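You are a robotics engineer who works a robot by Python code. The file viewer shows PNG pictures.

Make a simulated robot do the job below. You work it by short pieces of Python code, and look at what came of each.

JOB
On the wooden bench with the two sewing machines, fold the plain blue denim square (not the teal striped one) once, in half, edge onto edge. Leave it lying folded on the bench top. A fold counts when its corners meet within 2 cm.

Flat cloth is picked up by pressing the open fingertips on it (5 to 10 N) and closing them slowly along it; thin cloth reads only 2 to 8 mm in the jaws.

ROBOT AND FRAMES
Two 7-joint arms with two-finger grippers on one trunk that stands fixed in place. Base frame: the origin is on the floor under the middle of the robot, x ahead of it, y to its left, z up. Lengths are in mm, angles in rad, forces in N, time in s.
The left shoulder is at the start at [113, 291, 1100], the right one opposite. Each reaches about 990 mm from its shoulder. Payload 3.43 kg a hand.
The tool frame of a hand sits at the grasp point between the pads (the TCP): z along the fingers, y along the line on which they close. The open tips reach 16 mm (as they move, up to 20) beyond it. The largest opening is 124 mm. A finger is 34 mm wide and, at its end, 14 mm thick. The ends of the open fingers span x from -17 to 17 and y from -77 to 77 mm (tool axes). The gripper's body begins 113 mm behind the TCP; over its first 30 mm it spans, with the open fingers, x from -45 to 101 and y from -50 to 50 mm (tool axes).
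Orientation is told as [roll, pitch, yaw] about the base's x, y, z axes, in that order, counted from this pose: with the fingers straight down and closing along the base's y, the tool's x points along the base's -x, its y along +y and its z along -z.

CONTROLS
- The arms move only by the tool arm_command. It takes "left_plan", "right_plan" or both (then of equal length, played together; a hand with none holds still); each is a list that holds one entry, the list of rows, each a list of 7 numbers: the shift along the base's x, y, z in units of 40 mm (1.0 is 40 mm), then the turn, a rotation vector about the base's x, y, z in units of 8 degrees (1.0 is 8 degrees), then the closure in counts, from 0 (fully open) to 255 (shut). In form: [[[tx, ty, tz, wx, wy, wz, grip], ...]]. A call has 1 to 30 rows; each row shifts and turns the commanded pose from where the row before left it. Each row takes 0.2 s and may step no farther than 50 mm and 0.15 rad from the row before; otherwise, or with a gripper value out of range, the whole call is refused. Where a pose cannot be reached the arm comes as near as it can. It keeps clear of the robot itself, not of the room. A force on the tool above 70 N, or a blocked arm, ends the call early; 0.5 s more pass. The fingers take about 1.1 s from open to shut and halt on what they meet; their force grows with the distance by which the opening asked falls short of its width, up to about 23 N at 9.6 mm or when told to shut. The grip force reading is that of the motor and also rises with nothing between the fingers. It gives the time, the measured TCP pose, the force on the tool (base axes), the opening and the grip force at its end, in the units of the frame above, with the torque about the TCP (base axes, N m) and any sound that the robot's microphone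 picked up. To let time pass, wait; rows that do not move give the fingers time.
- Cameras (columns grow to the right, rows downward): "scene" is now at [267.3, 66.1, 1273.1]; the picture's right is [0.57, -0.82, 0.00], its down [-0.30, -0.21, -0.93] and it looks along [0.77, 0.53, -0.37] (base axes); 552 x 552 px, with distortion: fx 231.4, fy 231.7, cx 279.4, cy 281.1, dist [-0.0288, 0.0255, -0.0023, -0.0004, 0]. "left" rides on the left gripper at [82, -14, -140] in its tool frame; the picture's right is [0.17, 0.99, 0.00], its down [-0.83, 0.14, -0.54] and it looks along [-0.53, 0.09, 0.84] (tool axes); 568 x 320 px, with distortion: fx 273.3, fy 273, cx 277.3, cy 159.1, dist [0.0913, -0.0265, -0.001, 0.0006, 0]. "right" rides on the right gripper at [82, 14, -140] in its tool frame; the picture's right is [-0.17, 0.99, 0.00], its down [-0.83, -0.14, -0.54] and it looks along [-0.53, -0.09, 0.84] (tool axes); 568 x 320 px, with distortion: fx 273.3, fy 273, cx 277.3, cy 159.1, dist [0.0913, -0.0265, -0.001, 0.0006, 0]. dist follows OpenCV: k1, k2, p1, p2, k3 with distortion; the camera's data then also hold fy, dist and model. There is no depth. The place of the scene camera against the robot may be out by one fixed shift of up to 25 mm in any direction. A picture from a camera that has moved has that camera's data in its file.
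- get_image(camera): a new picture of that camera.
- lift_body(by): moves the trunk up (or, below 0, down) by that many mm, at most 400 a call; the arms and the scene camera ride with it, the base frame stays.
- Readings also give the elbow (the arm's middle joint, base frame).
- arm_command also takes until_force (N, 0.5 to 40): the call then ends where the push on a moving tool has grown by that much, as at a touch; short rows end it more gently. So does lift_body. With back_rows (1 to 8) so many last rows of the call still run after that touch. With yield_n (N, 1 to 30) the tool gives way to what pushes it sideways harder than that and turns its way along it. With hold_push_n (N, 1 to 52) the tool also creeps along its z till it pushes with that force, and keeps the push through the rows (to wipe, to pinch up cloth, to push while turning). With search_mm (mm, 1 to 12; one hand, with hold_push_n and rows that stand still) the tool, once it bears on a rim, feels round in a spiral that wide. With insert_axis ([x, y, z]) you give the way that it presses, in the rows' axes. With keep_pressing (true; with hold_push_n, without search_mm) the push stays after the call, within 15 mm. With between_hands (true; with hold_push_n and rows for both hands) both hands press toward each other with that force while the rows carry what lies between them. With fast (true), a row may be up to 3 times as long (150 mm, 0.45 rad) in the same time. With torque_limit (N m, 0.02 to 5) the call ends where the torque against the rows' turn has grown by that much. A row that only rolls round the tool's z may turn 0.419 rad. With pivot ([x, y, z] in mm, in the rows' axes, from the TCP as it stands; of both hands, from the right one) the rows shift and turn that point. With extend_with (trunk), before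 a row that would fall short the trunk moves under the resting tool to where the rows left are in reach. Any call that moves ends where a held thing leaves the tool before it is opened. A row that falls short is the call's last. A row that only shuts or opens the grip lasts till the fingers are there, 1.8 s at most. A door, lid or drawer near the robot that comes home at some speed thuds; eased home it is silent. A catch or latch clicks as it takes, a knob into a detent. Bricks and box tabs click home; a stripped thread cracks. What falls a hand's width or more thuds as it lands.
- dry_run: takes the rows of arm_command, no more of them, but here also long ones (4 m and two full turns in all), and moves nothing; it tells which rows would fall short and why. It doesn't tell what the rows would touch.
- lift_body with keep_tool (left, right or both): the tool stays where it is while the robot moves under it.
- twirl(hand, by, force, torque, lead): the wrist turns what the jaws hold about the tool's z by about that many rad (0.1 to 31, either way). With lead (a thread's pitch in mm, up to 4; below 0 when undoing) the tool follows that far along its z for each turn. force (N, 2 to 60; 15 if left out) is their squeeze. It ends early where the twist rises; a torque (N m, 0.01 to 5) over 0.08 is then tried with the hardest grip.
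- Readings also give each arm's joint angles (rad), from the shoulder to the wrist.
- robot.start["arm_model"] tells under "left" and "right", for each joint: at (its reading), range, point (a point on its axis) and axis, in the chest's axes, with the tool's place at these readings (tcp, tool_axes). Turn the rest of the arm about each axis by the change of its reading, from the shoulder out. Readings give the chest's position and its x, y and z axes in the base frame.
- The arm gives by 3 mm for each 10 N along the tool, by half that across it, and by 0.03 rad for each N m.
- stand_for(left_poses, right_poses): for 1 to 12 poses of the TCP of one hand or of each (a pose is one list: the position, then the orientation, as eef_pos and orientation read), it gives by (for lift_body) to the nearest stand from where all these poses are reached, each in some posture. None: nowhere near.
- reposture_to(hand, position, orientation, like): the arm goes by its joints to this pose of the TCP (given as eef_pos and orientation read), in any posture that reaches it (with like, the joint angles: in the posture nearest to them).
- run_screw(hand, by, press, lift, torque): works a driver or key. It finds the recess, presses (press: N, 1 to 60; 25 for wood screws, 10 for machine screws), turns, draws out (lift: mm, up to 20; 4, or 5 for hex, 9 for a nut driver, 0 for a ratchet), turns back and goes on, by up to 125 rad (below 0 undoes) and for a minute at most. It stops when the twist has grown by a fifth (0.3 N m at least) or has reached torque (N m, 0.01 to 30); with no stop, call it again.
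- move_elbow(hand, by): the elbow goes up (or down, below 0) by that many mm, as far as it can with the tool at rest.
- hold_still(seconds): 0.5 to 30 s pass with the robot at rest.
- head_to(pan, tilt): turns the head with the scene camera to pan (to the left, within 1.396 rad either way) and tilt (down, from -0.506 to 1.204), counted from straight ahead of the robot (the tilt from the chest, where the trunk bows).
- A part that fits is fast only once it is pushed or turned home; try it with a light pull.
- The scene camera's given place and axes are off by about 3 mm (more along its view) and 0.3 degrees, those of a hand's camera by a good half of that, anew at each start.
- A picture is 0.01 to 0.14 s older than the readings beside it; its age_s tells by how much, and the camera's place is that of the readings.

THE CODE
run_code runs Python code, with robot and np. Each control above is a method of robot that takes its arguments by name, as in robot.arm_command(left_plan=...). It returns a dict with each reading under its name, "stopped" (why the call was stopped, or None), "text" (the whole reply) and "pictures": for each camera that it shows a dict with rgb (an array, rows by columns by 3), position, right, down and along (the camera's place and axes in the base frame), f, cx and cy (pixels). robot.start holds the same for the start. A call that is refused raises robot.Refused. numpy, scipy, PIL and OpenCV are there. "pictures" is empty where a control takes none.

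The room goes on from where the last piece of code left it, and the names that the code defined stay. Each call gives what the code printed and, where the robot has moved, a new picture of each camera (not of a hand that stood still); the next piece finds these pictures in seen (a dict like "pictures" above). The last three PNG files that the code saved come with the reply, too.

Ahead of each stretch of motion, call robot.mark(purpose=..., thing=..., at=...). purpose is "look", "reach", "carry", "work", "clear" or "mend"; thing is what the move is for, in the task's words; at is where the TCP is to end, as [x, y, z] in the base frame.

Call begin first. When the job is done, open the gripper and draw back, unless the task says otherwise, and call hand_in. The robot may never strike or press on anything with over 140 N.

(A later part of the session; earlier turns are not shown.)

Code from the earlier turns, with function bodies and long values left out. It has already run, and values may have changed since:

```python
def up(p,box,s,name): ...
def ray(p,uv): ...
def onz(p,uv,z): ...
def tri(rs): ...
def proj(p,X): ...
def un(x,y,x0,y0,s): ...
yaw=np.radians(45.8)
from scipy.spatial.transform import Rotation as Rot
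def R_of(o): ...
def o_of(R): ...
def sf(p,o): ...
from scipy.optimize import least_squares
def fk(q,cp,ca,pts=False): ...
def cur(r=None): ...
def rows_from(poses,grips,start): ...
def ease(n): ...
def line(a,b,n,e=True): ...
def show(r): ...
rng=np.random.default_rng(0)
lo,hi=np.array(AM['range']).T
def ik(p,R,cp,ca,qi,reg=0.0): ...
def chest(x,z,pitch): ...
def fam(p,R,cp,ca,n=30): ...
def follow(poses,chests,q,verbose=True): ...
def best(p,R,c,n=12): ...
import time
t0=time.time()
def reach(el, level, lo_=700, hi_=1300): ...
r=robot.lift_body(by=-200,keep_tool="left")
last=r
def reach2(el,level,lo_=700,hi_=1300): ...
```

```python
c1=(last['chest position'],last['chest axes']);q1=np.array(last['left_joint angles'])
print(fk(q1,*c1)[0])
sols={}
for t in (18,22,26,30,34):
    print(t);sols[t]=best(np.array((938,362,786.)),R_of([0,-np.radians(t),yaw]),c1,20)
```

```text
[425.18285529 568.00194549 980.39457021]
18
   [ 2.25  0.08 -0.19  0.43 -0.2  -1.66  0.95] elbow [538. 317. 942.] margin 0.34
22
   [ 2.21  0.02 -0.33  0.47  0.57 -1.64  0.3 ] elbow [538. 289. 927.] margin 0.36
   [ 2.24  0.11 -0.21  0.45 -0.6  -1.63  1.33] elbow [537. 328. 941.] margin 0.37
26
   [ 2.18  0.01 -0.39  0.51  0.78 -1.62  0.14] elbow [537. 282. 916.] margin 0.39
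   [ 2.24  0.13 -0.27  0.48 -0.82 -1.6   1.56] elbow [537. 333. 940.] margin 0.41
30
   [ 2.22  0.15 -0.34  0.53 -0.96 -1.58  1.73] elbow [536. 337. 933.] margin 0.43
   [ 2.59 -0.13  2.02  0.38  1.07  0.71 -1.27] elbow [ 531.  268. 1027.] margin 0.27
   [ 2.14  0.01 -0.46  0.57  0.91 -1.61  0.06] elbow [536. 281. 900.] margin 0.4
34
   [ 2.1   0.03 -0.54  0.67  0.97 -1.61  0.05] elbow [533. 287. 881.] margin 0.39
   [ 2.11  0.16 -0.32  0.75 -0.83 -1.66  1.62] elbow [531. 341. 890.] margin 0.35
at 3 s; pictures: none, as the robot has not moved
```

```python
sdir=np.array([-np.sin(yaw),np.cos(yaw),0]);tdir=np.array([np.cos(yaw),np.sin(yaw),0]);up_=np.array([0,0,1.])
def Rf(lean,tilt):
    # tilt: hand body leans toward +s (fingers point back at the fold)
    return Rot.from_rotvec(-tdir*np.radians(tilt)).as_matrix()@R_of([0,-np.radians(lean),yaw])
print(Rf(20,45)[:,2],sdir)
for t in (10,14): print(t);best(np.array((938,362,783.)),Rf(t,0),c1,12)
G=np.array((938,362,785.))
for lean in (18,22):
    print('lean',lean)
    path=[(G+sdir*s+up_*h,Rf(lean,tl)) for s,h,tl in [(10,80,0),(0,0,0),(10,20,8),(30,40,18),(55,45,30),(75,30,40),(90,12,48),(130,60,48),(160,130,30)]]
    _=follow(path,[c1]*len(path),np.array([2.24,0.09,-0.2,0.44,-0.3,-1.65,1.05]))
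```

```text
[ 0.7148051  -0.21804256 -0.66446302] [-0.71691061  0.6971651   0.        ]
10
14
lean 18
[931. 369. 865.] [ 2.42  0.08 -0.19  0.29 -0.23 -1.69  0.95] 0.0 [ 534.  317. 1010.]
[938. 362. 785.] [ 2.25  0.09 -0.18  0.41 -0.25 -1.65  1.  ] 0.0 [538. 319. 946.]
[931. 369. 805.] [ 2.11  0.11 -0.02  0.76 -0.29 -1.77  1.  ] 0.0 [532. 333. 891.]
[916. 383. 825.] [ 2.    0.09  0.18  1.04 -0.31 -1.83  0.95] 0.0 [523. 333. 849.]
[899. 400. 830.] [ 1.9   0.03  0.42  1.28 -0.33 -1.83  0.86] 0.0 [511. 314. 810.]
[884. 414. 815.] [ 1.84 -0.06  0.65  1.43 -0.35 -1.79  0.74] 0.0 [501. 286. 786.]
[873. 425. 797.] [ 1.84 -0.15  0.86  1.52 -0.37 -1.75  0.62] 0.0 [497. 257. 780.]
[845. 453. 845.] [ 1.92 -0.12  0.89  1.58 -0.36 -1.89  0.59] 0.0 [510. 270. 807.]
[823. 474. 915.] [ 1.94  0.13  0.39  1.48 -0.   -2.01  0.52] 0.1091 [512. 354. 825.]
lean 22
[931. 369. 865.] [ 2.31  0.1  -0.18  0.53 -0.33 -1.77  1.05] 0.0 [538. 324. 966.]
[938. 362. 785.] [ 2.17  0.1  -0.21  0.59 -0.33 -1.7   1.09] 0.0 [536. 324. 914.]
[931. 369. 805.] [ 2.06  0.12 -0.05  0.85 -0.36 -1.77  1.08] 0.0 [528. 335. 873.]
[916. 383. 825.] [ 1.96  0.1   0.15  1.11 -0.38 -1.81  1.04] 0.0 [518. 334. 835.]
[899. 400. 830.] [ 1.86  0.03  0.39  1.34 -0.4  -1.8   0.95] 0.0 [506. 314. 797.]
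[884. 414. 815.] [ 1.8  -0.07  0.61  1.48 -0.42 -1.75  0.84] 0.0 [495. 284. 772.]
[873. 425. 797.] [ 1.79 -0.16  0.83  1.56 -0.45 -1.7   0.71] 0.0 [490. 253. 767.]
[845. 453. 845.] [ 1.89 -0.14  0.88  1.63 -0.44 -1.85  0.66] 0.0 [505. 261. 797.]
[823. 474. 915.] [ 1.91  0.14  0.36  1.53 -0.   -2.01  0.54] 0.0653 [508. 355. 816.]
at 3 s; pictures: none, as the robot has not moved
```

```python
for pre in [np.array([880,335,880.]),np.array([800,300,900.]),np.array([700,330,900.]),np.array([915,350,860.])]:
    qa,e=ik(pre,Rf(20,0),*c1,np.array([2.24,0.09,-0.2,0.6,-0.3,-1.75,1.05]),reg=0.003)
    print(pre,qa.round(2),e)
    if e>0.01: continue
    for u in np.linspace(0,1,9):
        q=q1+(qa-q1)*u;p,R,pts=fk(q,*c1,True)
        print('  ',p.round(),R[:,2].round(2),'wrist',pts[5].round(),'elbow',pts[3].round())
```

```text
[880. 335. 880.] [ 2.43  0.06  0.19  0.33 -1.3  -2.01  1.94] 9.615768243537308e-05
   [425. 568. 980.] [-0. -0. -1.] wrist [ 425.  568. 1225.] elbow [ 136.  518. 1264.]
   [493. 674. 996.] [ 0.4   0.06 -0.92] wrist [ 395.  661. 1221.] elbow [ 107.  601. 1178.]
   [545. 776. 995.] [ 0.65  0.14 -0.74] wrist [ 386.  743. 1178.] elbow [ 118.  655. 1077.]
   [598. 852. 956.] [ 0.75  0.23 -0.63] wrist [ 415.  796. 1109.] elbow [171. 676. 981.]
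   [669. 869. 885.] [ 0.73  0.26 -0.63] wrist [ 490.  804. 1039.] elbow [256. 661. 912.]
   [760. 807. 818.] [ 0.66  0.21 -0.72] wrist [599. 755. 994.] elbow [355. 613. 882.]
   [845. 674. 789.] [ 0.53  0.12 -0.84] wrist [714. 644. 994.] elbow [447. 535. 895.]
   [890. 503. 813.] [ 0.37  0.1  -0.92] wrist [ 799.  478. 1039.] elbow [512. 434. 943.]
   [880. 335. 880.] [ 0.24  0.25 -0.94] wrist [ 822.  275. 1110.] elbow [ 534.  321. 1011.]
[800. 300. 900.] [ 2.59  0.03  0.18  0.03 -1.39 -2.01  2.13] 0.25303863802820326
[700. 330. 900.] [ 2.59  0.08  0.13  0.03 -1.09 -2.01  1.81] 0.7325715353385337
[915. 350. 860.] [ 2.24  0.08 -0.14  0.67 -0.31 -1.88  1.04] 3.9552503157721005e-06
   [425. 568. 980.] [-0. -0. -1.] wrist [ 425.  568. 1225.] elbow [ 136.  518. 1264.]
   [514. 662. 979.] [ 0.42  0.02 -0.91] wrist [ 413.  657. 1202.] elbow [ 112.  601. 1179.]
   [601. 750. 985.] [ 0.73  0.09 -0.68] wrist [ 423.  727. 1152.] elbow [ 124.  655. 1077.]
   [677. 824. 977.] [ 0.86  0.23 -0.45] wrist [ 466.  767. 1088.] elbow [173. 676. 979.]
   [750. 862. 940.] [ 0.85  0.39 -0.36] wrist [ 542.  767. 1028.] elbow [253. 661. 901.]
   [828. 834. 883.] [ 0.76  0.48 -0.44] wrist [641. 717. 991.] elbow [347. 611. 858.]
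   [900. 727. 836.] [ 0.64  0.45 -0.62] wrist [744. 617. 989.] elbow [438. 532. 853.]
   [939. 553. 826.] [ 0.47  0.34 -0.82] wrist [ 824.  470. 1026.] elbow [506. 431. 884.]
   [915. 350. 860.] [ 0.24  0.25 -0.94] wrist [ 857.  290. 1090.] elbow [538. 317. 939.]
at 3 s; pictures: none, as the robot has not moved
```

```python
def clear(pt):
    # distance to the machine (upper body), its table and the bench, as boxes in bench axes
    a=(pt[0]+pt[1])/2**.5; b=(pt[1]-pt[0])/2**.5
    def box(a0,a1,b0,b1,z0,z1):
        return np.linalg.norm([max(a0-a,0,a-a1),max(b0-b,0,b-b1),max(z0-pt[2],0,pt[2]-z1)])
    return box(940,1130,-165,300,762,1065),box(855,1130,10,450,762,825),box(708,1400,-1500,600,600,762)
def sweep(qa,qb):
    pa,pb=fk(qa,*c1)[0],fk(qb,*c1)[0];dev=0;cl_=[1e9]*3;zmin=1e9
    for u in np.linspace(0,1,21):
        p,R,pts=fk(qa+(qb-qa)*u,*c1,True)
        w=np.clip((p-pa)@(pb-pa)/((pb-pa)@(pb-pa)),0,1);dev=max(dev,np.linalg.norm(p-pa-w*(pb-pa)));zmin=min(zmin,p[2])
        for x,rad in [(p,80),(p-R[:,2]*130,90),(pts[5],60),(pts[4],60),((pts[3]+pts[4])/2,60),(pts[3],70)]:
            cl_=np.minimum(cl_,np.array(clear(x))-rad)
    return round(dev),round(zmin),np.round(cl_)
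def Rp(el,az=0):
    # fingers el degrees below level, heading az
    return R_of([0,-np.radians(90-el),np.radians(az)])
for pos,el,az in [((700,300,1000),15,0),((700,300,950),25,10),((650,300,950),20,10),((760,300,930),35,15),((620,330,1000),10,10),((800,310,900),45,20),((700,200,980),20,-15)]:
    for qi in ([1.6,0.1,0,1.8,0,-1.5,0.5],[1.7,0.6,-0.8,1.8,0.5,-1.5,0.5],[1.7,0.7,-1.2,1.8,0,-0.5,1.5]):
        qa,e=ik(np.array(pos,float),Rp(el,az),*c1,np.array(qi),reg=0.003)
        if e<2e-3: print(pos,el,az,qa.round(2),fk(qa,*c1,True)[2][3].round(),sweep(q1,qa))
```

```text
(700, 300, 1000) 15 0 [ 1.58  0.    0.02  2.4   0.04 -1.89 -0.05] [451. 293. 707.] (182, 876, array([ -2., -15.,   1.]))
(700, 300, 1000) 15 0 [ 1.73  0.54 -0.53  2.4   0.84 -1.9  -0.1 ] [444. 476. 778.] (186, 904, array([-27.,   2., -19.]))
(700, 300, 1000) 15 0 [ 2.96  0.92 -1.59  2.39 -1.47 -0.71  3.  ] [ 366.  578. 1099.] (228, 770, array([ 76.,  -4., -72.]))
(700, 200, 980) 20 -15 [ 1.58 -0.22 -0.02  2.35  0.11 -1.95 -0.26] [444. 208. 713.] (215, 862, array([ -3., -21.,   6.]))
(700, 200, 980) 20 -15 [ 1.71  0.25 -0.47  2.35  0.83 -1.97 -0.34] [470. 372. 748.] (228, 891, array([-28., -10., -12.]))
(700, 200, 980) 20 -15 [ 2.7   0.83 -1.29  2.34 -1.38 -0.62  2.76] [ 415.  555. 1055.] (219, 781, array([ 85.,   1., -61.]))
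at 3 s; pictures: none, as the robot has not moved
```

```python
t0=time.time()
def sweepf(qa,qb,n=13):
    pa,pb=fk(qa,*c1)[0],fk(qb,*c1)[0];dev=0;cl_=np.array([1e9]*3);zmin=1e9;ymin=1e9
    for u in np.linspace(0,1,n)[1:]:
        p,R,pts=fk(qa+(qb-qa)*u,*c1,True)
        w=np.clip((p-pa)@(pb-pa)/((pb-pa)@(pb-pa)),0,1);dev=max(dev,np.linalg.norm(p-pa-w*(pb-pa)));zmin=min(zmin,p[2])
        for x,rad in [(p,80),(p-R[:,2]*130,80),(pts[5],60),(pts[4],60),((pts[3]+pts[4])/2,55),(pts[3],65)]:
            cl_=np.minimum(cl_,np.array(clear(x))-rad);ymin=min(ymin,x[1]-rad)
    return dev,min(pa[2],pb[2])-zmin,cl_,ymin,pb
goal=np.array([915,350,860.])
def res(q):
    dev,sink,cl_,ymin,pb=sweepf(q1,q)
    R=fk(q,*c1)[1]
    return np.r_[max(0,dev-170)/5,max(0,sink-35)/3,np.maximum(0,40-cl_)/4,max(0,150-ymin)/5,(pb-goal)/150,Rot.from_matrix(R@Rf(20,0).T).as_rotvec()*1.0,np.exp(-np.minimum(q-lo,hi-q)/0.08)*2,max(0,q[1]-1.1)*20]
cands=[]
for qi in ([1.58,0,0.02,2.3,0.04,-1.8,0],[1.7,0.6,-0.6,2.2,-0.5,-1.4,1.0],[2.0,0.7,-1.0,2.0,-1.0,-1,1.8]):
    s=least_squares(res,np.array(qi,float),bounds=(lo,hi),max_nfev=35,diff_step=1e-3,x_scale=1.0)
    p,R,pts=fk(s.x,*c1,True);cands.append(s.x)
    print(round(s.cost,1),s.x.round(2),p.round(),R[:,2].round(2),o_of(R).round(2),pts[3].round(),sweepf(q1,s.x,25),round(time.time()-t0))
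```

```text
67.7 [ 1.78 -0.24  0.5   2.32  0.28 -1.33 -0.07] [ 695.  490. 1117.] [0.92 0.31 0.23] [-1.89 -0.76  2.12] [485. 215. 770.] (np.float64(146.50882755422847), np.float64(50.82079835426339), array([32.75925507, 47.19921273, -3.27879736]), np.float64(149.95203405311688), array([ 695.3352636 ,  489.79830693, 1117.40454718])) 1
28.0 [ 1.21  0.46 -0.32  2.48  1.4  -1.14  0.07] [672. 457. 911.] [0.93 0.36 0.  ] [-1.58 -0.71  1.94] [324. 453. 647.] (np.float64(177.97394130882967), np.float64(37.94126543321852), array([33.38712347, 14.11366473, 28.42338128]), np.float64(250.00579264137548), array([671.86542673, 457.23506542, 911.10125365])) 2
442.1 [ 2.08  1.11 -0.9   2.15 -1.25  0.07  2.81] [637. 252. 799.] [ 0.4  -0.55 -0.73] [-0.69 -0.3   0.3 ] [346. 624. 920.] (np.float64(154.1601831500598), np.float64(35.71096145573165), array([119.49668134,  39.24516829, -78.75934089]), np.float64(172.34838332420424), array([636.66455209, 252.34838332, 798.95162057])) 3
at 3 s; pictures: none, as the robot has not moved
```

```python
st=cur();end=(goal,Rf(20,0))
t0=time.time()
for via in [None,((560,480,900),60,0),((600,450,900),30,-20),((620,400,950),10,-20),((550,380,900),30,-40),((500,400,880),60,-45),((600,500,1000),0,0),((520,300,900),30,-60)]:
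    if via is None: ps=line(st,end,16,False)
    else:
        v=(np.array(via[0],float),Rp(via[1],via[2]));ps=line(st,v,12,False)+line(v,end,16,False)
    print(via,robot.dry_run(left_plan=rows_from(ps,[0]*len(ps),st))['text'],round(time.time()-t0))
```

```text
None left hand would fall short: row 10, 11, 12, 13, 14, 15, 16 (row 10: joint 2, 5 at its end (1 is at the shoulder); short by 12.0 mm and 0.017 rad; another posture of the arm reaches the last pose; with extend_with the robot looks for a place from which the rows are in reach) 0
((560, 480, 900), 60, 0) left hand would fall short: row 23, 24, 25, 26, 27, 28 (row 23: joint 2, 5 at its end (1 is at the shoulder); short by 13.0 mm and 0.035 rad; another posture of the arm reaches the last pose; with extend_with the robot looks for a place from which the rows are in reach) 0
((600, 450, 900), 30, -20) left hand would fall short: row 28 (row 28: joint 3 at its end (1 is at the shoulder); short by 21.0 mm and 0.087 rad; another posture of the arm reaches the last pose; with extend_with the robot looks for a place from which the rows are in reach) 0
((620, 400, 950), 10, -20) left hand would fall short: row 28 (row 28: joint 3 at its end (1 is at the shoulder); short by 17.0 mm and 0.087 rad; another posture of the arm reaches the last pose; with extend_with the robot looks for a place from which the rows are in reach) 1
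((550, 380, 900), 30, -40) left hand would fall short: row 28 (row 28: joint 3 at its end (1 is at the shoulder); short by 20.0 mm and 0.087 rad; another posture of the arm reaches the last pose; with extend_with the robot looks for a place from which the rows are in reach) 1
((500, 400, 880), 60, -45) left hand would fall short: row 24, 25, 26, 27, 28 (row 24: joint 2, 5 at its end (1 is at the shoulder); short by 11.0 mm and 0.035 rad; another posture of the arm reaches the last pose; with extend_with the robot looks for a place from which the rows are in reach) 1
((600, 500, 1000), 0, 0) left hand would fall short: row 28 (row 28: joint 3 at its end (1 is at the shoulder); short by 21.0 mm and 0.087 rad; another posture of the arm reaches the last pose; with extend_with the robot looks for a place from which the rows are in reach) 1
((520, 300, 900), 30, -60) left hand would fall short: row 28 (row 28: joint 3 at its end (1 is at the shoulder); short by 21.0 mm and 0.105 rad; another posture of the arm reaches the last pose; with extend_with the robot looks for a place from which the rows are in reach) 1
at 3 s; pictures: scene
```

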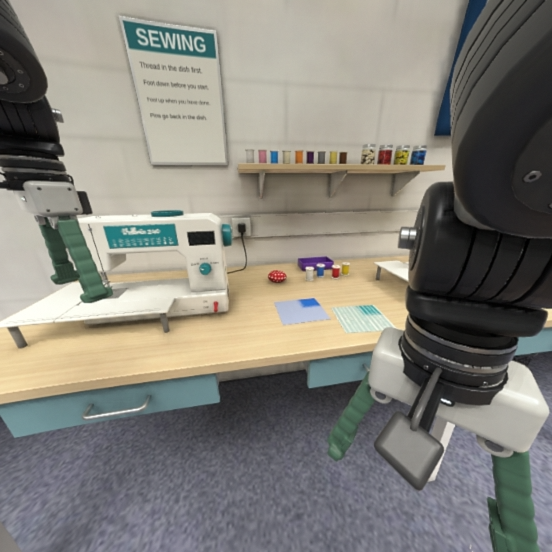

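```python
def spheres(q,c=None):
    p,R,pts=fk(q,*(c or c1),True)
    L=[(p+R@np.array(v),r_) for v,r_ in [((0,68,0),22),((0,-68,0),22),((0,0,-130),60),((82,-14,-140),35),((0,0,-190),45)]]
    return p,R,L+[(pts[5],55),(pts[4],55),((pts[3]+pts[4])/2,55),(pts[3],65)]
def sweepf(qa,qb,n=17):
    pa,pb=fk(qa,*c1)[0],fk(qb,*c1)[0];dev=0;cl_=np.array([1e9]*3);zmin=1e9;ymin=1e9
    for u in np.linspace(0,1,n)[1:]:
        p,R,L=spheres(qa+(qb-qa)*u)
        w=np.clip((p-pa)@(pb-pa)/((pb-pa)@(pb-pa)),0,1);dev=max(dev,np.linalg.norm(p-pa-w*(pb-pa)));zmin=min(zmin,p[2])
        for x,rad in L:
            cl_=np.minimum(cl_,np.array(clear(x))-rad);ymin=min(ymin,x[1]-rad)
    return dev,min(pa[2],pb[2])-zmin,cl_,ymin,pb
def res(q):
    dev,sink,cl_,ymin,pb=sweepf(q1,q)
    R=fk(q,*c1)[1]
    return np.r_[max(0,dev-175)/3,max(0,sink-35)/3,np.maximum(0,45-cl_)/4,max(0,170-ymin)/5,(pb-goal)/100,Rot.from_matrix(R@Rf(20,0).T).as_rotvec()*1.5,np.exp(-np.minimum(q-lo,hi-q)/0.08)*2,max(0,q[1]-0.9)*20,max(0,q[5]+0.9)*10]
from scipy.optimize import minimize
cands=[];t0=time.time()
for qi in ([1.58,0,0.02,2.3,0.04,-1.8,0],[1.3,0.4,-0.3,2.35,1.0,-1.3,0.1],[1.6,0.4,-0.5,2.3,-0.5,-1.5,1.0]):
    s=minimize(lambda q:(res(q)**2).sum(),np.array(qi,float),method='Nelder-Mead',bounds=list(zip(lo,hi)),options=dict(maxfev=900,initial_simplex=np.vstack([qi,np.array(qi)+0.12*np.eye(7)])))
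    p,R,pts=fk(s.x,*c1,True);cands.append(s.x)
    d=sweepf(q1,s.x,30)
    print(round(s.fun,1),s.x.round(2),p.round(),R[:,2].round(2),R[:,1].round(2),pts[3].round(),round(d[0]),round(d[1]),d[2].round(),round(d[3]),round(time.time()-t0))
```

```text
21.4 [ 1.07  0.31  0.73  2.35 -0.9  -1.01 -0.6 ] [662. 566. 898.] [ 0.94  0.35 -0.02] [-0.03  0.12  0.99] [277. 427. 613.] 95 34 [45. 46. 41.] 362 8
13.3 [ 1.06  0.52 -0.05  2.44  0.83 -1.29 -0.06] [670. 498. 897.] [ 0.92  0.37 -0.09] [-0.38  0.9  -0.2 ] [275. 480. 638.] 148 32 [44. 44. 39.] 322 15
13.9 [ 1.1   0.31  0.01  2.48  0.77 -1.52 -0.65] [668. 443. 856.] [ 0.94  0.22 -0.27] [-0.17  0.97  0.19] [297. 408. 614.] 166 0 [43. 45. 36.] 295 24
at 3 s; pictures: none, as the robot has not moved
```

```python
qm=cands[1];pm,Rm_=fk(qm,*c1)
print(qm.round(3),pm.round(1),o_of(Rm_).round(3))
def spline(keys,n,e=True):
    from scipy.interpolate import CubicSpline
    from scipy.spatial.transform import RotationSpline
    ps=np.array([k[0] for k in keys],float);rs=Rot.from_matrix([k[1] for k in keys])
    seg=[max(np.linalg.norm(ps[i+1]-ps[i]),250*(rs[i+1]*rs[i].inv()).magnitude()) for i in range(len(keys)-1)]
    tt=np.r_[0,np.cumsum(seg)];tt/=tt[-1]
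    us=ease(n) if e else np.arange(1,n+1)/n
    cs=CubicSpline(tt,ps,bc_type='natural');rsp=RotationSpline(tt,rs)
    return [(cs(u),rsp(u).as_matrix()) for u in us]
def check(path,q,c=None):
    c=c or c1
    for p,R in path:
        q,e=ik(np.array(p,float),R,*c,q,reg=0.003)
        L=spheres(q,c)[2]
        cl_=np.min([np.array(clear(x))-r_ for x,r_ in L[2:]],0)
        print(np.round(p),q.round(2),round(e,3),L[-1][0].round(),cl_.round())
    return q
via=(np.array([815,365,900.]),R_of([0,-np.radians(56),np.radians(24)]))
path=spline([(pm,Rm_),via,(goal,Rf(20,0))],14)
_=check(path,qm)
```

```text
[ 1.058  0.517 -0.051  2.445  0.834 -1.293 -0.063] [669.7 497.9 897.1] [-1.156 -1.347  1.55 ]
[682. 485. 898.] [ 1.1   1.04 -0.31  2.42  0.52 -1.38  0.8 ] 0.0 [244. 619. 770.] [173. 140.  33.]
[698. 468. 900.] [ 1.21  0.92 -0.33  2.39  0.5  -1.47  0.67] 0.0 [281. 590. 744.] [173. 156.  27.]
[718. 448. 901.] [ 1.33  0.82 -0.37  2.33  0.45 -1.56  0.59] 0.0 [319. 564. 736.] [171. 167.  18.]
[740. 426. 903.] [ 1.44  0.72 -0.41  2.26  0.41 -1.65  0.53] 0.0 [358. 536. 735.] [169. 160.  11.]
[763. 404. 903.] [ 1.54  0.63 -0.44  2.17  0.37 -1.73  0.48] 0.0 [394. 506. 741.] [168. 154.   6.]
[787. 384. 903.] [ 1.64  0.54 -0.47  2.06  0.34 -1.81  0.44] 0.0 [426. 476. 752.] [171. 152.   5.]
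[810. 368. 901.] [ 1.72  0.46 -0.48  1.92  0.32 -1.87  0.42] 0.0 [454. 447. 768.] [175. 153.   6.]
[832. 357. 896.] [ 1.8   0.38 -0.49  1.77  0.31 -1.92  0.42] 0.0 [477. 421. 787.] [179. 161.  12.]
[852. 350. 890.] [ 1.88  0.32 -0.49  1.6   0.31 -1.96  0.44] 0.0 [495. 396. 808.] [182. 173.  25.]
[869. 348. 884.] [ 1.95  0.26 -0.47  1.42  0.32 -1.98  0.46] 0.0 [510. 374. 830.] [184. 188.  42.]
[884. 347. 876.] [ 2.02  0.2  -0.45  1.23  0.33 -1.99  0.48] 0.0 [521. 354. 855.] [186. 205.  63.]
[897. 348. 870.] [ 2.09  0.15 -0.41  1.05  0.33 -1.97  0.49] 0.0 [530. 337. 880.] [188. 223.  87.]
[907. 349. 864.] [ 2.16  0.11 -0.38  0.86  0.32 -1.93  0.51] 0.0 [535. 322. 908.] [190. 243. 113.]
[915. 350. 860.] [ 2.23  0.07 -0.33  0.67  0.3  -1.88  0.53] 0.0 [538. 309. 936.] [192. 263. 140.]
at 3 s; pictures: none, as the robot has not moved
```

```python
def res2(q):
    dev,sink,cl_,ymin,pb=sweepf(q1,q)
    p,R,pts=fk(q,*c1,True)
    return np.r_[max(0,dev-180)/3,max(0,sink-38)/3,np.maximum(0,35-cl_)/4,max(0,170-ymin)/5,(pb-np.array([760,300,920]))/80,Rot.from_matrix(R@Rf(20,0).T).as_rotvec()*1.5,np.exp(-np.minimum(q-lo,hi-q)/0.08)*2,max(0,pts[3][1]-300)/20,max(0,q[5]+0.9)*10]
cands=[];t0=time.time()
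for qi in ([1.4,0,0.02,2.35,0.04,-1.8,0],[1.15,0.05,0.1,2.38,0.5,-1.5,-0.1],[1.2,0.0,-0.2,2.35,0.3,-1.6,0.3]):
    s=minimize(lambda q:(res2(q)**2).sum(),np.array(qi,float),method='Nelder-Mead',bounds=list(zip(lo,hi)),options=dict(maxfev=1200,initial_simplex=np.vstack([qi,np.array(qi)+0.1*np.eye(7)])))
    p,R,pts=fk(s.x,*c1,True);cands.append(s.x)
    d=sweepf(q1,s.x,30)
    print(round(s.fun,1),s.x.round(2),p.round(),R[:,2].round(2),R[:,1].round(2),pts[3].round(),round(d[0]),round(d[1]),d[2].round(),round(d[3]),round(time.time()-t0))
```

```text
4.0 [ 1.23  0.03 -0.12  2.39  0.92 -1.49 -0.23] [717. 326. 861.] [ 0.97 -0.01 -0.25] [-0.13  0.83 -0.54] [348. 299. 619.] 167 1 [34. 36. 30.] 214 7
4.0 [ 1.23  0.03 -0.12  2.39  0.91 -1.48 -0.24] [718. 326. 863.] [ 0.97 -0.   -0.25] [-0.13  0.84 -0.52] [348. 299. 619.] 165 4 [35. 35. 30.] 214 12
4.1 [ 1.23  0.03 -0.13  2.4   0.93 -1.42 -0.38] [719. 332. 873.] [ 0.98  0.03 -0.2 ] [-0.11  0.91 -0.41] [348. 299. 619.] 157 15 [41. 35. 30.] 211 17
at 3 s; pictures: none, as the robot has not moved
```

```python
qm=cands[2];pm,Rm_=fk(qm,*c1)
print(pm,o_of(Rm_))
robot.mark(purpose="reach",thing="plain blue denim square",at=[938,362,786])
try:
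    r=robot.reposture_to(hand="left",position=[float(v) for v in pm],orientation=[float(v) for v in o_of(Rm_)],like=[float(v) for v in qm]);last=r
    print(r['text'])
except robot.Refused as e: print('refused',e)
```

```text
[718.69321265 331.79735373 872.72184158] [-1.11244661 -1.09618328  1.1894669 ]
time_s: 5.4
left_eef_pos: [531.7, 597.3, 844.2]
left_orientation: [0.044, -0.549, -0.016]
left_ft_force: [-6.2, -4.3, 3.6]
left_torque: [0.21, 0.04, 0.41]
left_finger_gap: 123.9
left_grip_force: 0.1
left_joint angles: [1.374, 2.037, -0.391, 2.143, -1.056, 0.183, 2.08]
left_elbow: [90.9, 640.9, 1105.1]
right_eef_pos: [509.5, 45.9, 849.4]
right_orientation: [-0.001, -0.002, 0.0]
right_ft_force: [-0.5, 0.2, 1.0]
right_torque: [0.05, 0.02, 0.01]
right_finger_gap: 123.9
right_grip_force: 0.1
right_joint angles: [2.958, -0.056, -1.592, 1.658, -1.452, 0.595, -2.969]
right_elbow: [468.3, -235.3, 1170.9]
trunk travel left (down, up): [-115.0, 475.0]
chest position: [138.6, -0.2, 967.7]
chest axes: [[0.709, 0.0004, -0.7052], [0.0, 1.0, 0.0006], [0.7052, -0.0004, 0.709]]
head pan, tilt: [0.606, 0.375]
stops so far: 1, the hardest at 105 N
stopped (left hand): the force on the tool passed its limit at 105 N (the readings are from after the stop); the commanded pose is now the measured one
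at 5 s; hardest force stop 105 N; pictures: scene, left
```

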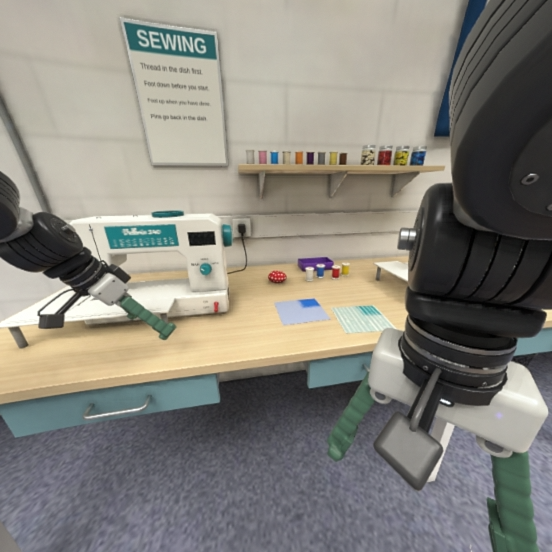

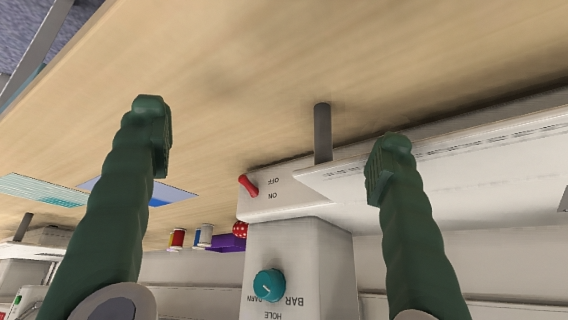

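```python
last=r
A=seen['scene'];B=seen['left']
print(A['position'],A['along'])
up(A,(0,190,260,370),4,'a.png')
up(B,(220,80,480,320),4,'b.png')
# where the earlier measured points fall in the new pictures
pts_=[(768.5,575.8,821.4),(600.2,620.7,817),(763,574,762)]
print(proj(A,pts_).round(1),proj(B,pts_).round(1))
p,R=cur();print([ (p+R@np.array(v)).round() for v in [(17,77,16),(17,62,16),(-17,77,16),(17,-77,16)]])
```

```text
[ 317.8   65.5 1118.1] [ 0.7655  0.5295 -0.3656]
[[227.2 292.1]
 [169.6 310.6]
 [227.9 309.7]] [[237.2 211.9]
 [293.2 162.2]
 [240.7 171. ]]
[array([525., 675., 825.]), array([525., 660., 824.]), array([554., 675., 842.]), array([526., 521., 819.])]
at 5 s; pictures: a.png, b.png
```

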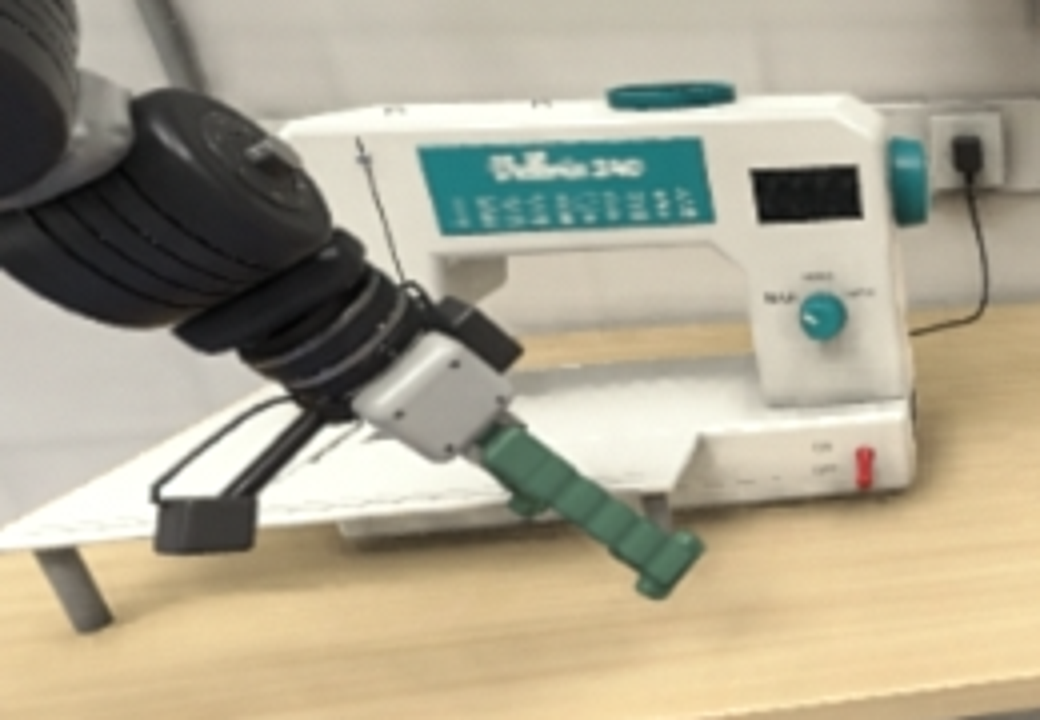

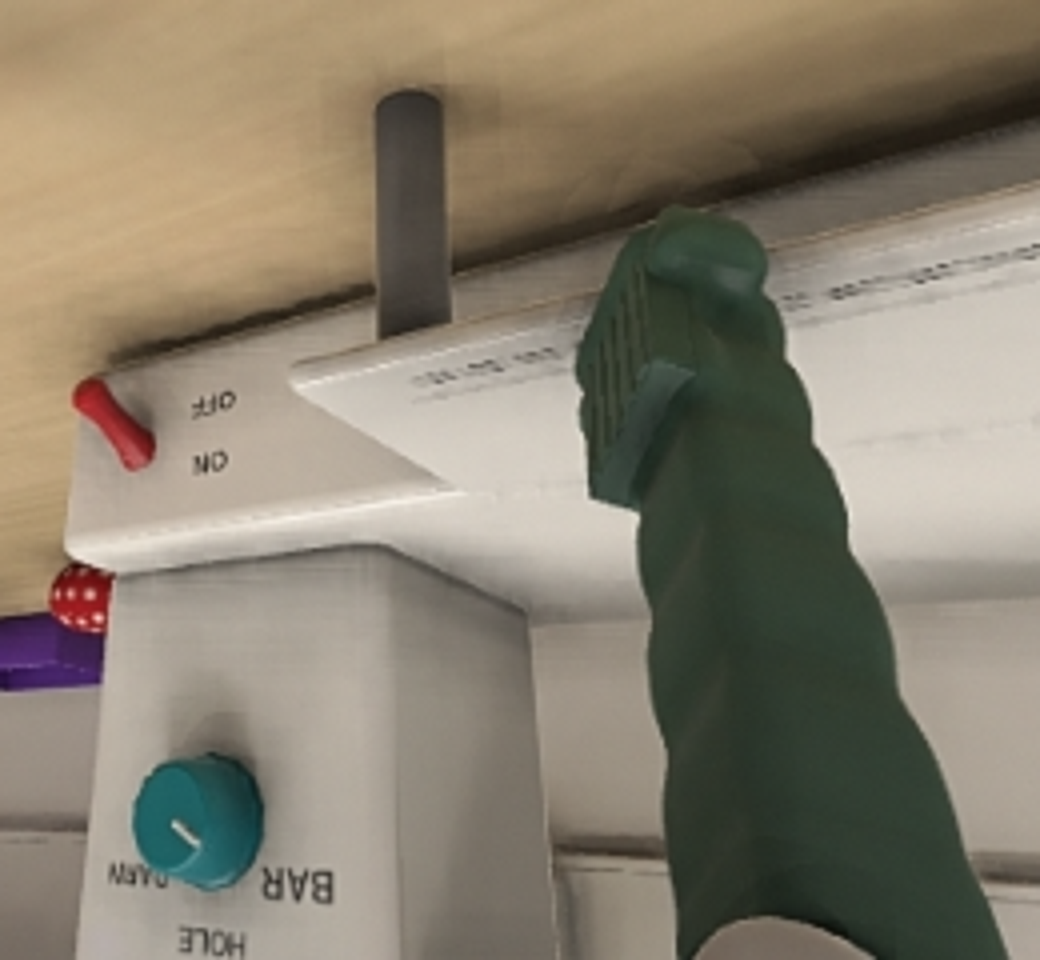

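```python
c1=(last['chest position'],last['chest axes']);q1=np.array(last['left_joint angles'])
st=cur()
k1=(st[0]+np.array([-22,-30,14.]),st[1])
k2=(np.array([530,470,905.]),Rp(45,-12))
k3=(np.array([660,330,930.]),Rp(30,-22))
k4=(np.array([900,270,940.]),Rp(32,0))
pathA=line(st,k1,3,False)+spline([k1,k2,k3],11,False)
pathB=spline([k3,k4],9)
q=check(pathA+pathB,q1)
ps=pathA+pathB
print(robot.dry_run(left_plan=rows_from(ps,[0]*len(ps),st))['text'])
for lean in (20,26):
    ps=pathA+pathB+line(k4,(np.array([925,355,830.]),Rf(lean,0)),6,False)
    print(lean,robot.dry_run(left_plan=rows_from(ps,[0]*len(ps),st))['text'])
```

```text
[524. 587. 849.] [ 1.39  2.05 -0.38  2.18 -1.06  0.19  2.12] 0.0 [  83.  638. 1108.] [145. 120. 132.]
[517. 577. 854.] [ 1.4   2.06 -0.37  2.22 -1.07  0.2   2.15] 0.0 [  77.  635. 1111.] [157. 132. 139.]
[510. 567. 858.] [ 1.42  2.08 -0.36  2.25 -1.08  0.21  2.18] 0.0 [  71.  632. 1114.] [170. 144. 147.]
[512. 542. 871.] [ 1.49  2.08 -0.37  2.31 -1.04  0.21  2.19] 0.0 [  62.  633. 1108.] [186. 162. 156.]
[516. 517. 884.] [ 1.54  2.07 -0.37  2.35 -1.    0.22  2.2 ] 0.0 [  56.  635. 1100.] [201. 178. 164.]
[522. 493. 895.] [ 1.58  2.05 -0.37  2.39 -0.97  0.21  2.2 ] 0.0 [  54.  638. 1091.] [213. 192. 170.]
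[530. 470. 905.] [ 1.59  2.02 -0.34  2.41 -0.94  0.19  2.22] 0.0 [  60.  642. 1084.] [223. 202. 174.]
[542. 448. 913.] [ 1.56  1.98 -0.29  2.43 -0.92  0.16  2.23] 0.0 [  73.  648. 1078.] [229. 209. 175.]
[557. 427. 919.] [ 1.48  1.94 -0.2   2.44 -0.9   0.11  2.25] 0.0 [  92.  652. 1076.] [233. 213. 175.]
[574. 406. 923.] [ 1.33  1.92 -0.07  2.44 -0.85  0.06  2.27] 0.0 [ 113.  653. 1082.] [234. 217. 173.]
[594. 387. 926.] [ 1.15  1.95  0.05  2.43 -0.76 -0.    2.28] 0.0 [ 132.  648. 1099.] [234. 220. 170.]
[615. 367. 928.] [ 0.98  1.99  0.14  2.41 -0.66 -0.06  2.29] 0.0 [ 153.  640. 1118.] [231. 225. 165.]
[637. 349. 929.] [ 0.83  2.04  0.22  2.38 -0.56 -0.12  2.29] 0.0 [ 176.  631. 1135.] [228. 230. 159.]
[660. 330. 930.] [ 0.69  2.09  0.29  2.34 -0.46 -0.17  2.27] 0.0 [ 201.  621. 1148.] [224. 237. 152.]
[677. 326. 931.] [ 0.62  2.15  0.33  2.31 -0.44 -0.2   2.31] 0.0 [ 218.  608. 1164.] [218. 240. 151.]
[701. 320. 932.] [ 0.53  2.23  0.38  2.26 -0.42 -0.23  2.38] 0.0 [ 242.  588. 1183.] [209. 246. 149.]
[730. 312. 933.] [ 0.44  2.32  0.42  2.19 -0.41 -0.25  2.45] 0.0 [ 271.  563. 1201.] [200. 256. 148.]
[763. 304. 934.] [ 0.36  2.42  0.47  2.1  -0.41 -0.27  2.54] 0.0 [ 301.  534. 1215.] [194. 271. 146.]
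[797. 296. 936.] [ 0.29  2.52  0.51  2.   -0.43 -0.27  2.62] 0.0 [ 330.  503. 1223.] [192. 291. 146.]
[830. 288. 937.] [ 0.19  2.57  0.6   1.89 -0.51 -0.26  2.66] 0.0 [ 360.  485. 1215.] [196. 312. 146.]
[859. 280. 938.] [ 0.06  2.57  0.77  1.77 -0.65 -0.27  2.64] 0.0 [ 391.  481. 1190.] [203. 333. 146.]
[883. 274. 939.] [-0.07  2.57  0.95  1.66 -0.78 -0.3   2.59] 0.0 [ 418.  478. 1163.] [211. 339. 147.]
[900. 270. 940.] [-0.18  2.57  1.12  1.57 -0.89 -0.34  2.53] 0.0 [ 439.  476. 1135.] [218. 308. 148.]
every row is in reach
20 left hand would fall short: row 25, 26, 27, 28, 29 (row 25: joint 2 at its end (1 is at the shoulder); short by 23.0 mm and 0.175 rad; another posture of the arm reaches the last pose; with extend_with the robot looks for a place from which the rows are in reach)
26 left hand would fall short: row 25, 26, 27, 28, 29 (row 25: joint 2 at its end (1 is at the shoulder); short by 24.0 mm and 0.175 rad; another posture of the arm reaches the last pose; with extend_with the robot looks for a place from which the rows are in reach)
at 5 s; pictures: scene
```

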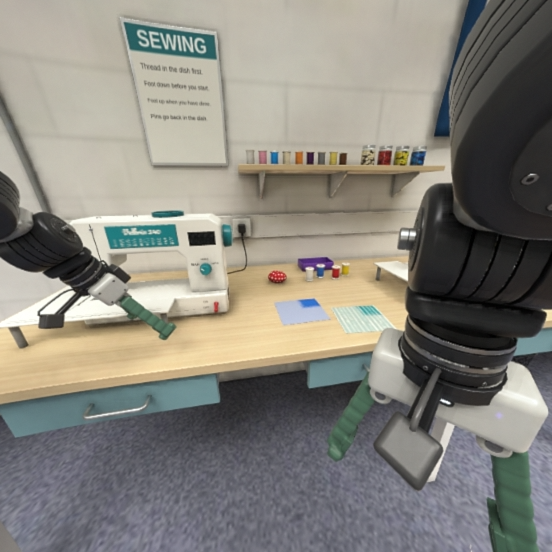

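```python
import re
def hand_clear(path):
    m=1e9
    for p,R in path:
        for v,r_ in [((0,68,0),24),((0,-68,0),24),((0,0,-130),62),((82,-14,-140),35),((0,0,-245),60)]:
            m=min(m,min(clear(p+R@np.array(v)))-r_)
    return m
def Rq(el,az,roll):
    return Rp(el,az)@Rot.from_rotvec([0,0,np.radians(roll)]).as_matrix()
pre=(np.array([925,355,835.]),Rf(20,0))
results=[];t0=time.time()
for i in range(160):
    a=(rng.uniform([500,400,850],[620,520,950]),rng.uniform(0,55),rng.uniform(-35,15),rng.uniform(-20,20))
    b=(rng.uniform([680,280,860],[800,420,1020]),rng.uniform(-5,35),rng.uniform(-20,25),rng.uniform(-20,20))
    keys=[k1,(a[0],Rq(*a[1:])),(b[0],Rq(*b[1:])),pre]
    ps=line(st,k1,2,False)+spline(keys,28,False)
    if hand_clear(ps[3:-3])<25: continue
    try: t=robot.dry_run(left_plan=rows_from(ps,[0]*len(ps),st))['text']
    except robot.Refused as e: continue
    m=re.search(r'\(row (\d+): (.*?) at its end',t)
    results.append((a,b,t,keys))
    if time.time()-t0>100: break
from collections import Counter
print(len(results),Counter([(re.search(r'\(row (\d+): (.*?)[;(]',t).groups() if 'short' in t else 'ok') for a,b,t,k in results]))
for a,b,t,k in results:
    if 'short' not in t: print(a[0].round(),np.round(a[1:]),b[0].round(),np.round(b[1:]))
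```

```text
145 Counter({('6', 'joint 4 at its end '): 20, ('30', 'joint 3 at its end '): 18, ('7', 'joint 4 at its end '): 10, ('5', 'joint 4 at its end '): 9, ('29', "the arm can't take that pose from this posture"): 9, ('10', 'joint 4 at its end '): 5, ('26', 'joint 2, 5 at its end '): 5, ('8', 'joint 4 at its end '): 4, ('22', 'joint 5, 7 at its end '): 3, ('12', 'joint 4 at its end '): 3, ('27', 'joint 2 at its end '): 3, ('25', 'joint 2, 5 at its end '): 3, ('9', 'joint 4 at its end '): 3, ('18', 'joint 7 at its end '): 3, ('26', 'joint 2 at its end '): 3, ('19', 'joint 5, 7 at its end '): 2, ('20', 'joint 5, 7 at its end '): 2, ('19', 'joint 1, 5 at its end '): 2, ('15', 'joint 4 at its end '): 2, ('14', 'joint 4 at its end '): 2, ('29', 'joint 3 at its end '): 2, ('29', 'joint 5 at its end '): 2, ('24', 'joint 2, 5 at its end '): 2, ('23', 'joint 5, 7 at its end '): 1, ('24', 'joint 1, 2 at its end '): 1, ('13', 'joint 2, 7 at its end '): 1, ('17', 'joint 7 at its end '): 1, ('30', "the arm can't take that pose from this posture"): 1, ('19', 'joint 7 at its end '): 1, ('10', 'joint 2, 4 at its end '): 1, ('14', 'joint 2, 4 at its end '): 1, ('25', 'joint 2 at its end '): 1, ('22', 'joint 2, 5 at its end '): 1, ('24', "the arm would meet the robot's body"): 1, ('17', 'joint 1, 5 at its end '): 1, ('18', 'joint 1, 5 at its end '): 1, ('16', 'joint 4 at its end '): 1, ('7', 'joint 2, 4 at its end '): 1, ('17', 'joint 1, 5, 7 at its end '): 1, 'ok': 1, ('6', 'joint 2, 4 at its end '): 1, ('13', 'joint 4 at its end '): 1, ('11', 'joint 2, 4, 7 at its end '): 1, ('23', 'joint 2, 5 at its end '): 1, ('30', 'joint 5 at its end '): 1, ('11', 'joint 4 at its end '): 1, ('18', 'joint 1, 5, 7 at its end '): 1, ('18', 'joint 5, 7 at its end '): 1, ('22', 'joint 2, 7 at its end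 '): 1, ('21', 'joint 5, 7 at its end '): 1, ('15', 'joint 2, 7 at its end '): 1})
[616. 453. 905.] [ 28. -13.  -1.] [ 790.  283. 1015.] [-0. -1.  8.]
at 5 s; pictures: scene
```

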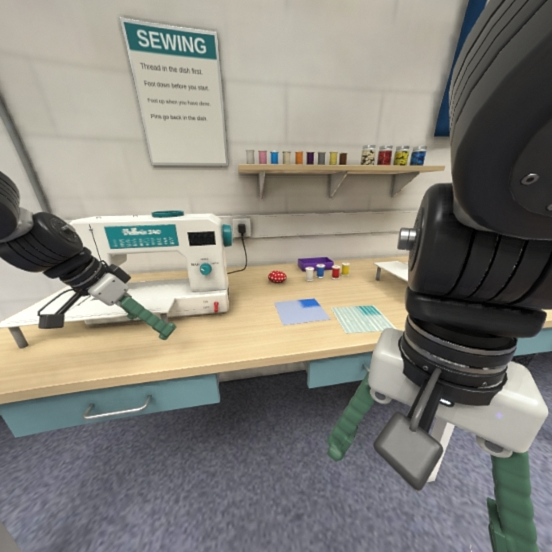

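```python
okk=[k for a,b,t,k in results if 'short' not in t][0]
ps=line(st,k1,2,False)+spline(okk,28,False)
print(hand_clear(ps[3:-3]))
q=check(ps,q1)
for a,b,t,k in results:
    if 'joint 3' in t or "can't take" in t: print(a[0].round(),np.round(a[1:]),b[0].round(),np.round(b[1:]),t[28:110])
```

```text
39.43338945918099
[521. 582. 851.] [ 1.4   2.06 -0.38  2.2  -1.07  0.19  2.13] 0.0 [  80.  637. 1109.] [151. 126. 135.]
[510. 567. 858.] [ 1.42  2.08 -0.36  2.25 -1.07  0.21  2.18] 0.0 [  71.  632. 1115.] [170. 144. 147.]
[528. 548. 865.] [ 1.48  2.04 -0.4   2.29 -1.01  0.16  2.19] 0.0 [  70.  639. 1099.] [174. 147. 141.]
[547. 528. 872.] [ 1.54  2.01 -0.45  2.31 -0.94  0.11  2.18] 0.0 [  70.  645. 1084.] [177. 148. 134.]
[565. 508. 879.] [ 1.59  1.98 -0.5   2.33 -0.86  0.05  2.16] 0.0 [  73.  650. 1070.] [179. 149. 126.]
[584. 488. 888.] [ 1.62  1.94 -0.55  2.35 -0.77 -0.02  2.13] 0.0 [  79.  656. 1056.] [181. 150. 119.]
[603. 468. 897.] [ 1.64  1.89 -0.58  2.37 -0.69 -0.09  2.09] 0.0 [  91.  661. 1043.] [183. 151. 113.]
[622. 446. 909.] [ 1.64  1.83 -0.59  2.38 -0.64 -0.18  2.05] 0.0 [ 109.  667. 1027.] [185. 156. 109.]
[642. 425. 922.] [ 1.64  1.74 -0.57  2.39 -0.62 -0.29  2.01] 0.0 [ 134.  673. 1006.] [188. 166. 107.]
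[662. 403. 937.] [ 1.65  1.62 -0.54  2.39 -0.65 -0.4   1.97] 0.0 [168. 676. 977.] [192. 179. 108.]
[682. 381. 951.] [ 1.69  1.48 -0.53  2.39 -0.69 -0.53  1.92] 0.0 [209. 673. 945.] [196. 193. 110.]
[701. 360. 966.] [ 1.74  1.35 -0.55  2.38 -0.73 -0.66  1.86] 0.0 [251. 662. 918.] [200. 164. 103.]
[720. 341. 980.] [ 1.79  1.22 -0.58  2.35 -0.75 -0.78  1.79] 0.0 [291. 647. 898.] [204. 140.  78.]
[739. 323. 992.] [ 1.83  1.11 -0.61  2.32 -0.75 -0.9   1.72] 0.0 [328. 628. 883.] [199. 124.  60.]
[ 757.  307. 1003.] [ 1.86  1.01 -0.64  2.28 -0.73 -1.    1.65] 0.0 [360. 606. 873.] [192. 113.  48.]
[ 774.  294. 1011.] [ 1.9   0.92 -0.68  2.23 -0.72 -1.1   1.59] 0.0 [388. 585. 868.] [187. 108.  43.]
[ 790.  283. 1015.] [ 1.94  0.83 -0.7   2.18 -0.75 -1.18  1.59] 0.0 [413. 562. 866.] [185. 105.  41.]
[ 805.  276. 1016.] [ 1.94  0.72 -0.65  2.11 -0.89 -1.27  1.64] 0.0 [440. 529. 857.] [189. 107.  32.]
[ 819.  272. 1014.] [ 1.89  0.54 -0.48  2.04 -1.05 -1.37  1.62] 0.0 [467. 478. 828.] [207. 123.  13.]
[ 832.  270. 1008.] [ 1.84  0.38 -0.34  1.96 -1.11 -1.49  1.52] 0.0 [483. 423. 804.] [234. 156.  14.]
[844. 271. 999.] [ 1.84  0.26 -0.25  1.88 -1.11 -1.6   1.43] 0.0 [494. 380. 796.] [248. 188.  31.]
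[855. 275. 987.] [ 1.85  0.17 -0.19  1.79 -1.08 -1.69  1.38] 0.0 [501. 350. 798.] [248. 214.  47.]
[865. 280. 973.] [ 1.87  0.11 -0.14  1.7  -1.05 -1.78  1.34] 0.0 [507. 327. 805.] [244. 233.  60.]
[875. 288. 957.] [ 1.91  0.07 -0.11  1.59 -1.   -1.84  1.32] 0.0 [513. 313. 816.] [235. 246.  71.]
[884. 297. 940.] [ 1.94  0.04 -0.07  1.47 -0.95 -1.9   1.31] 0.0 [518. 304. 830.] [224. 252.  78.]
[893. 307. 921.] [ 1.99  0.03 -0.05  1.33 -0.9  -1.93  1.32] 0.0 [523. 302. 846.] [211. 254.  85.]
[901. 318. 900.] [ 2.04  0.04 -0.03  1.18 -0.84 -1.94  1.32] 0.0 [528. 304. 865.] [196. 253.  93.]
[909. 330. 879.] [ 2.1   0.05 -0.03  1.   -0.77 -1.93  1.33] 0.0 [533. 310. 888.] [181. 250. 103.]
[917. 342. 857.] [ 2.17  0.08 -0.05  0.79 -0.69 -1.87  1.32] 0.0 [536. 318. 916.] [168. 248. 121.]
[925. 355. 835.] [ 2.28  0.09 -0.12  0.51 -0.54 -1.77  1.25] 0.0 [538. 323. 956.] [160. 258. 135.]
[512. 431. 860.] [ 50. -35.  -6.] [ 699.  345. 1005.] [ 23.  -4. -13.] row 30 (row 30: joint 3 at its end (1 is at the shoulder); short by 28.0 mm and 0.
[526. 457. 878.] [ 49. -32.   6.] [783. 409. 937.] [ 11. -18.  -1.] row 29, 30 (row 29: the arm can't take that pose from this posture; short by 5.0 m
[578. 441. 866.] [ 26. -27.   2.] [735. 419. 886.] [ 20. -11.  -3.] row 29, 30 (row 29: the arm can't take that pose from this posture; short by 5.0 m
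[502. 516. 851.] [ 29. -13. -10.] [787. 328. 950.] [  0. -18.  14.] row 30 (row 30: joint 3 at its end (1 is at the shoulder); short by 18.0 mm and 0.
[553. 485. 941.] [  1. -33.  19.] [746. 287. 966.] [ -1. -15.  -4.] row 30 (row 30: joint 3 at its end (1 is at the shoulder); short by 18.0 mm and 0.
[570. 448. 939.] [ 30. -31.  15.] [717. 304. 963.] [27. -7. -1.] row 30 (row 30: joint 3 at its end (1 is at the shoulder); short by 24.0 mm and 0.
[527. 492. 887.] [ 29. -17. -13.] [779. 379. 902.] [ 16. -19.  14.] row 30 (row 30: joint 3 at its end (1 is at the shoulder); short by 6.0 mm and 0.1
[527. 453. 905.] [ 41. -25.  15.] [782. 361. 881.] [ 12. -17.  19.] row 30 (row 30: joint 3 at its end (1 is at the shoulder); short by 5.0 mm and 0.1
[518. 505. 903.] [ 17. -31.   3.] [727. 297. 873.] [ 14. -14.  -9.] row 30 (row 30: the arm can't take that pose from this posture; short by 18.0 mm a
[563. 485. 902.] [  9. -31. -19.] [686. 343. 916.] [24. -2. -0.] row 30 (row 30: joint 3 at its end (1 is at the shoulder); short by 20.0 mm and 0.
[524. 513. 887.] [  7.  -8. -12.] [776. 377. 956.] [-4. -1.  2.] row 30 (row 30: joint 3 at its end (1 is at the shoulder); short by 16.0 mm and 0.
[592. 441. 944.] [ 25. -31.  -3.] [781. 306. 912.] [ 34. -17.  -6.] row 29, 30 (row 29: the arm can't take that pose from this posture; short by 4.0 m
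[553. 458. 905.] [ 38. -15. -19.] [721. 283. 940.] [ 30. -16.  -4.] row 30 (row 30: joint 3 at its end (1 is at the shoulder); short by 22.0 mm and 0.
[610. 500. 924.] [ 39. -35.  -3.] [787. 381. 916.] [17.  8. 15.] row 29, 30 (row 29: joint 3 at its end (1 is at the shoulder); short by 3.0 mm and
[587. 480. 941.] [ 26.   1. -13.] [758. 298. 987.] [ 27. -14.  17.] row 29, 30 (row 29: joint 3 at its end (1 is at the shoulder); short by 6.0 mm and
[572. 482. 880.] [  7. -27. -14.] [737. 328. 884.] [ 31.  -8. -20.] row 30 (row 30: joint 3 at its end (1 is at the shoulder); short by 17.0 mm and 0.
[503. 506. 879.] [ 28. -30. -14.] [761. 313. 958.] [16.  4. 16.] row 29, 30 (row 29: the arm can't take that pose from this posture; short by 8.0 m
[557. 510. 910.] [ 41. -11.   5.] [788. 363. 972.] [  3. -16.  18.] row 29, 30 (row 29: the arm can't take that pose from this posture; short by 4.0 m
[605. 446. 921.] [  9. -28.   5.] [732. 356. 959.] [ 6.  2. 14.] row 29, 30 (row 29: the arm can't take that pose from this posture; short by 6.0 m
[599. 466. 855.] [ 20. -21. -12.] [758. 396. 984.] [ 7.  0. -8.] row 29, 30 (row 29: the arm can't take that pose from this posture; short by 8.0 m
[614. 415. 928.] [  1. -25.  -8.] [700. 391. 888.] [ 13. -14.  11.] row 30 (row 30: joint 3 at its end (1 is at the shoulder); short by 12.0 mm and 0.
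[548. 444. 874.] [ 39. -26.   8.] [727. 354. 965.] [21. -9. -1.] row 30 (row 30: joint 3 at its end (1 is at the shoulder); short by 21.0 mm and 0.
[506. 489. 886.] [ 46. -14.   7.] [732. 302. 943.] [ 34.  -9. -12.] row 30 (row 30: joint 3 at its end (1 is at the shoulder); short by 22.0 mm and 0.
[506. 452. 930.] [ 25. -33.  -5.] [684. 317. 998.] [23. -8.  2.] row 30 (row 30: joint 3 at its end (1 is at the shoulder); short by 27.0 mm and 0.
[541. 453. 890.] [  2. -23.  18.] [789. 298. 868.] [ 23. -12.  -8.] row 30 (row 30: joint 3 at its end (1 is at the shoulder); short by 14.0 mm and 0.
[603. 422. 937.] [ 21. -31.  15.] [772. 343. 965.] [22. -2.  2.] row 29, 30 (row 29: the arm can't take that pose from this posture; short by 6.0 m
[586. 479. 885.] [ 30. -20.  -9.] [761. 340. 995.] [ 4. -8. 15.] row 29, 30 (row 29: the arm can't take that pose from this posture; short by 8.0 m
[604. 511. 904.] [11. -9. 20.] [715. 313. 978.] [ 31. -11.   9.] row 30 (row 30: joint 3 at its end (1 is at the shoulder); short by 29.0 mm and 0.
[534. 500. 923.] [ 39. -12.   1.] [695. 400. 965.] [10. -2. -3.] row 30 (row 30: joint 3 at its end (1 is at the shoulder); short by 18.0 mm and 0.
[555. 443. 869.] [ 15. -28.   4.] [733. 355. 952.] [30. -4.  2.] row 30 (row 30: joint 3 at its end (1 is at the shoulder); short by 23.0 mm and 0.
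at 5 s; pictures: none, as the robot has not moved
```

```python
full=ps
robot.mark(purpose="mend",thing="back off the sewing machine's table and go on to the denim square",at=[float(v) for v in full[13][0]])
r=robot.arm_command(left_plan=rows_from(full[:14],np.linspace(12,165,14),st));last=r
print(r['text'])
```

```text
time_s: 8.7
left_eef_pos: [740.1, 324.2, 989.8]
left_orientation: [1.257, -1.426, -1.414]
left_ft_force: [0.5, 0.0, 0.3]
left_torque: [0.02, 0.02, 0.01]
left_finger_gap: 42.9
left_grip_force: 0.0
left_joint angles: [1.813, 1.115, -0.588, 2.311, -0.757, -0.866, 1.707]
left_elbow: [325.8, 630.8, 881.6]
right_eef_pos: [510.2, 46.4, 847.9]
right_orientation: [-0.001, -0.002, 0.0]
right_ft_force: [0.0, 0.3, 0.2]
right_torque: [0.01, -0.01, 0.03]
right_finger_gap: 123.9
right_grip_force: 0.0
right_joint angles: [2.958, -0.056, -1.592, 1.658, -1.452, 0.595, -2.969]
right_elbow: [468.2, -239.6, 1171.4]
left joints allow a turn about the tool's z of: [4.712, -1.222]
trunk travel left (down, up): [-115.0, 475.0]
chest position: [140.2, -0.9, 966.8]
chest axes: [[0.7085, -0.0001, -0.7057], [0.0001, 1.0, -0.0001], [0.7057, 0.0, 0.7085]]
head pan, tilt: [0.606, 0.375]
stops so far: 1, the hardest at 105 N
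at 9 s; pictures: scene, left
```

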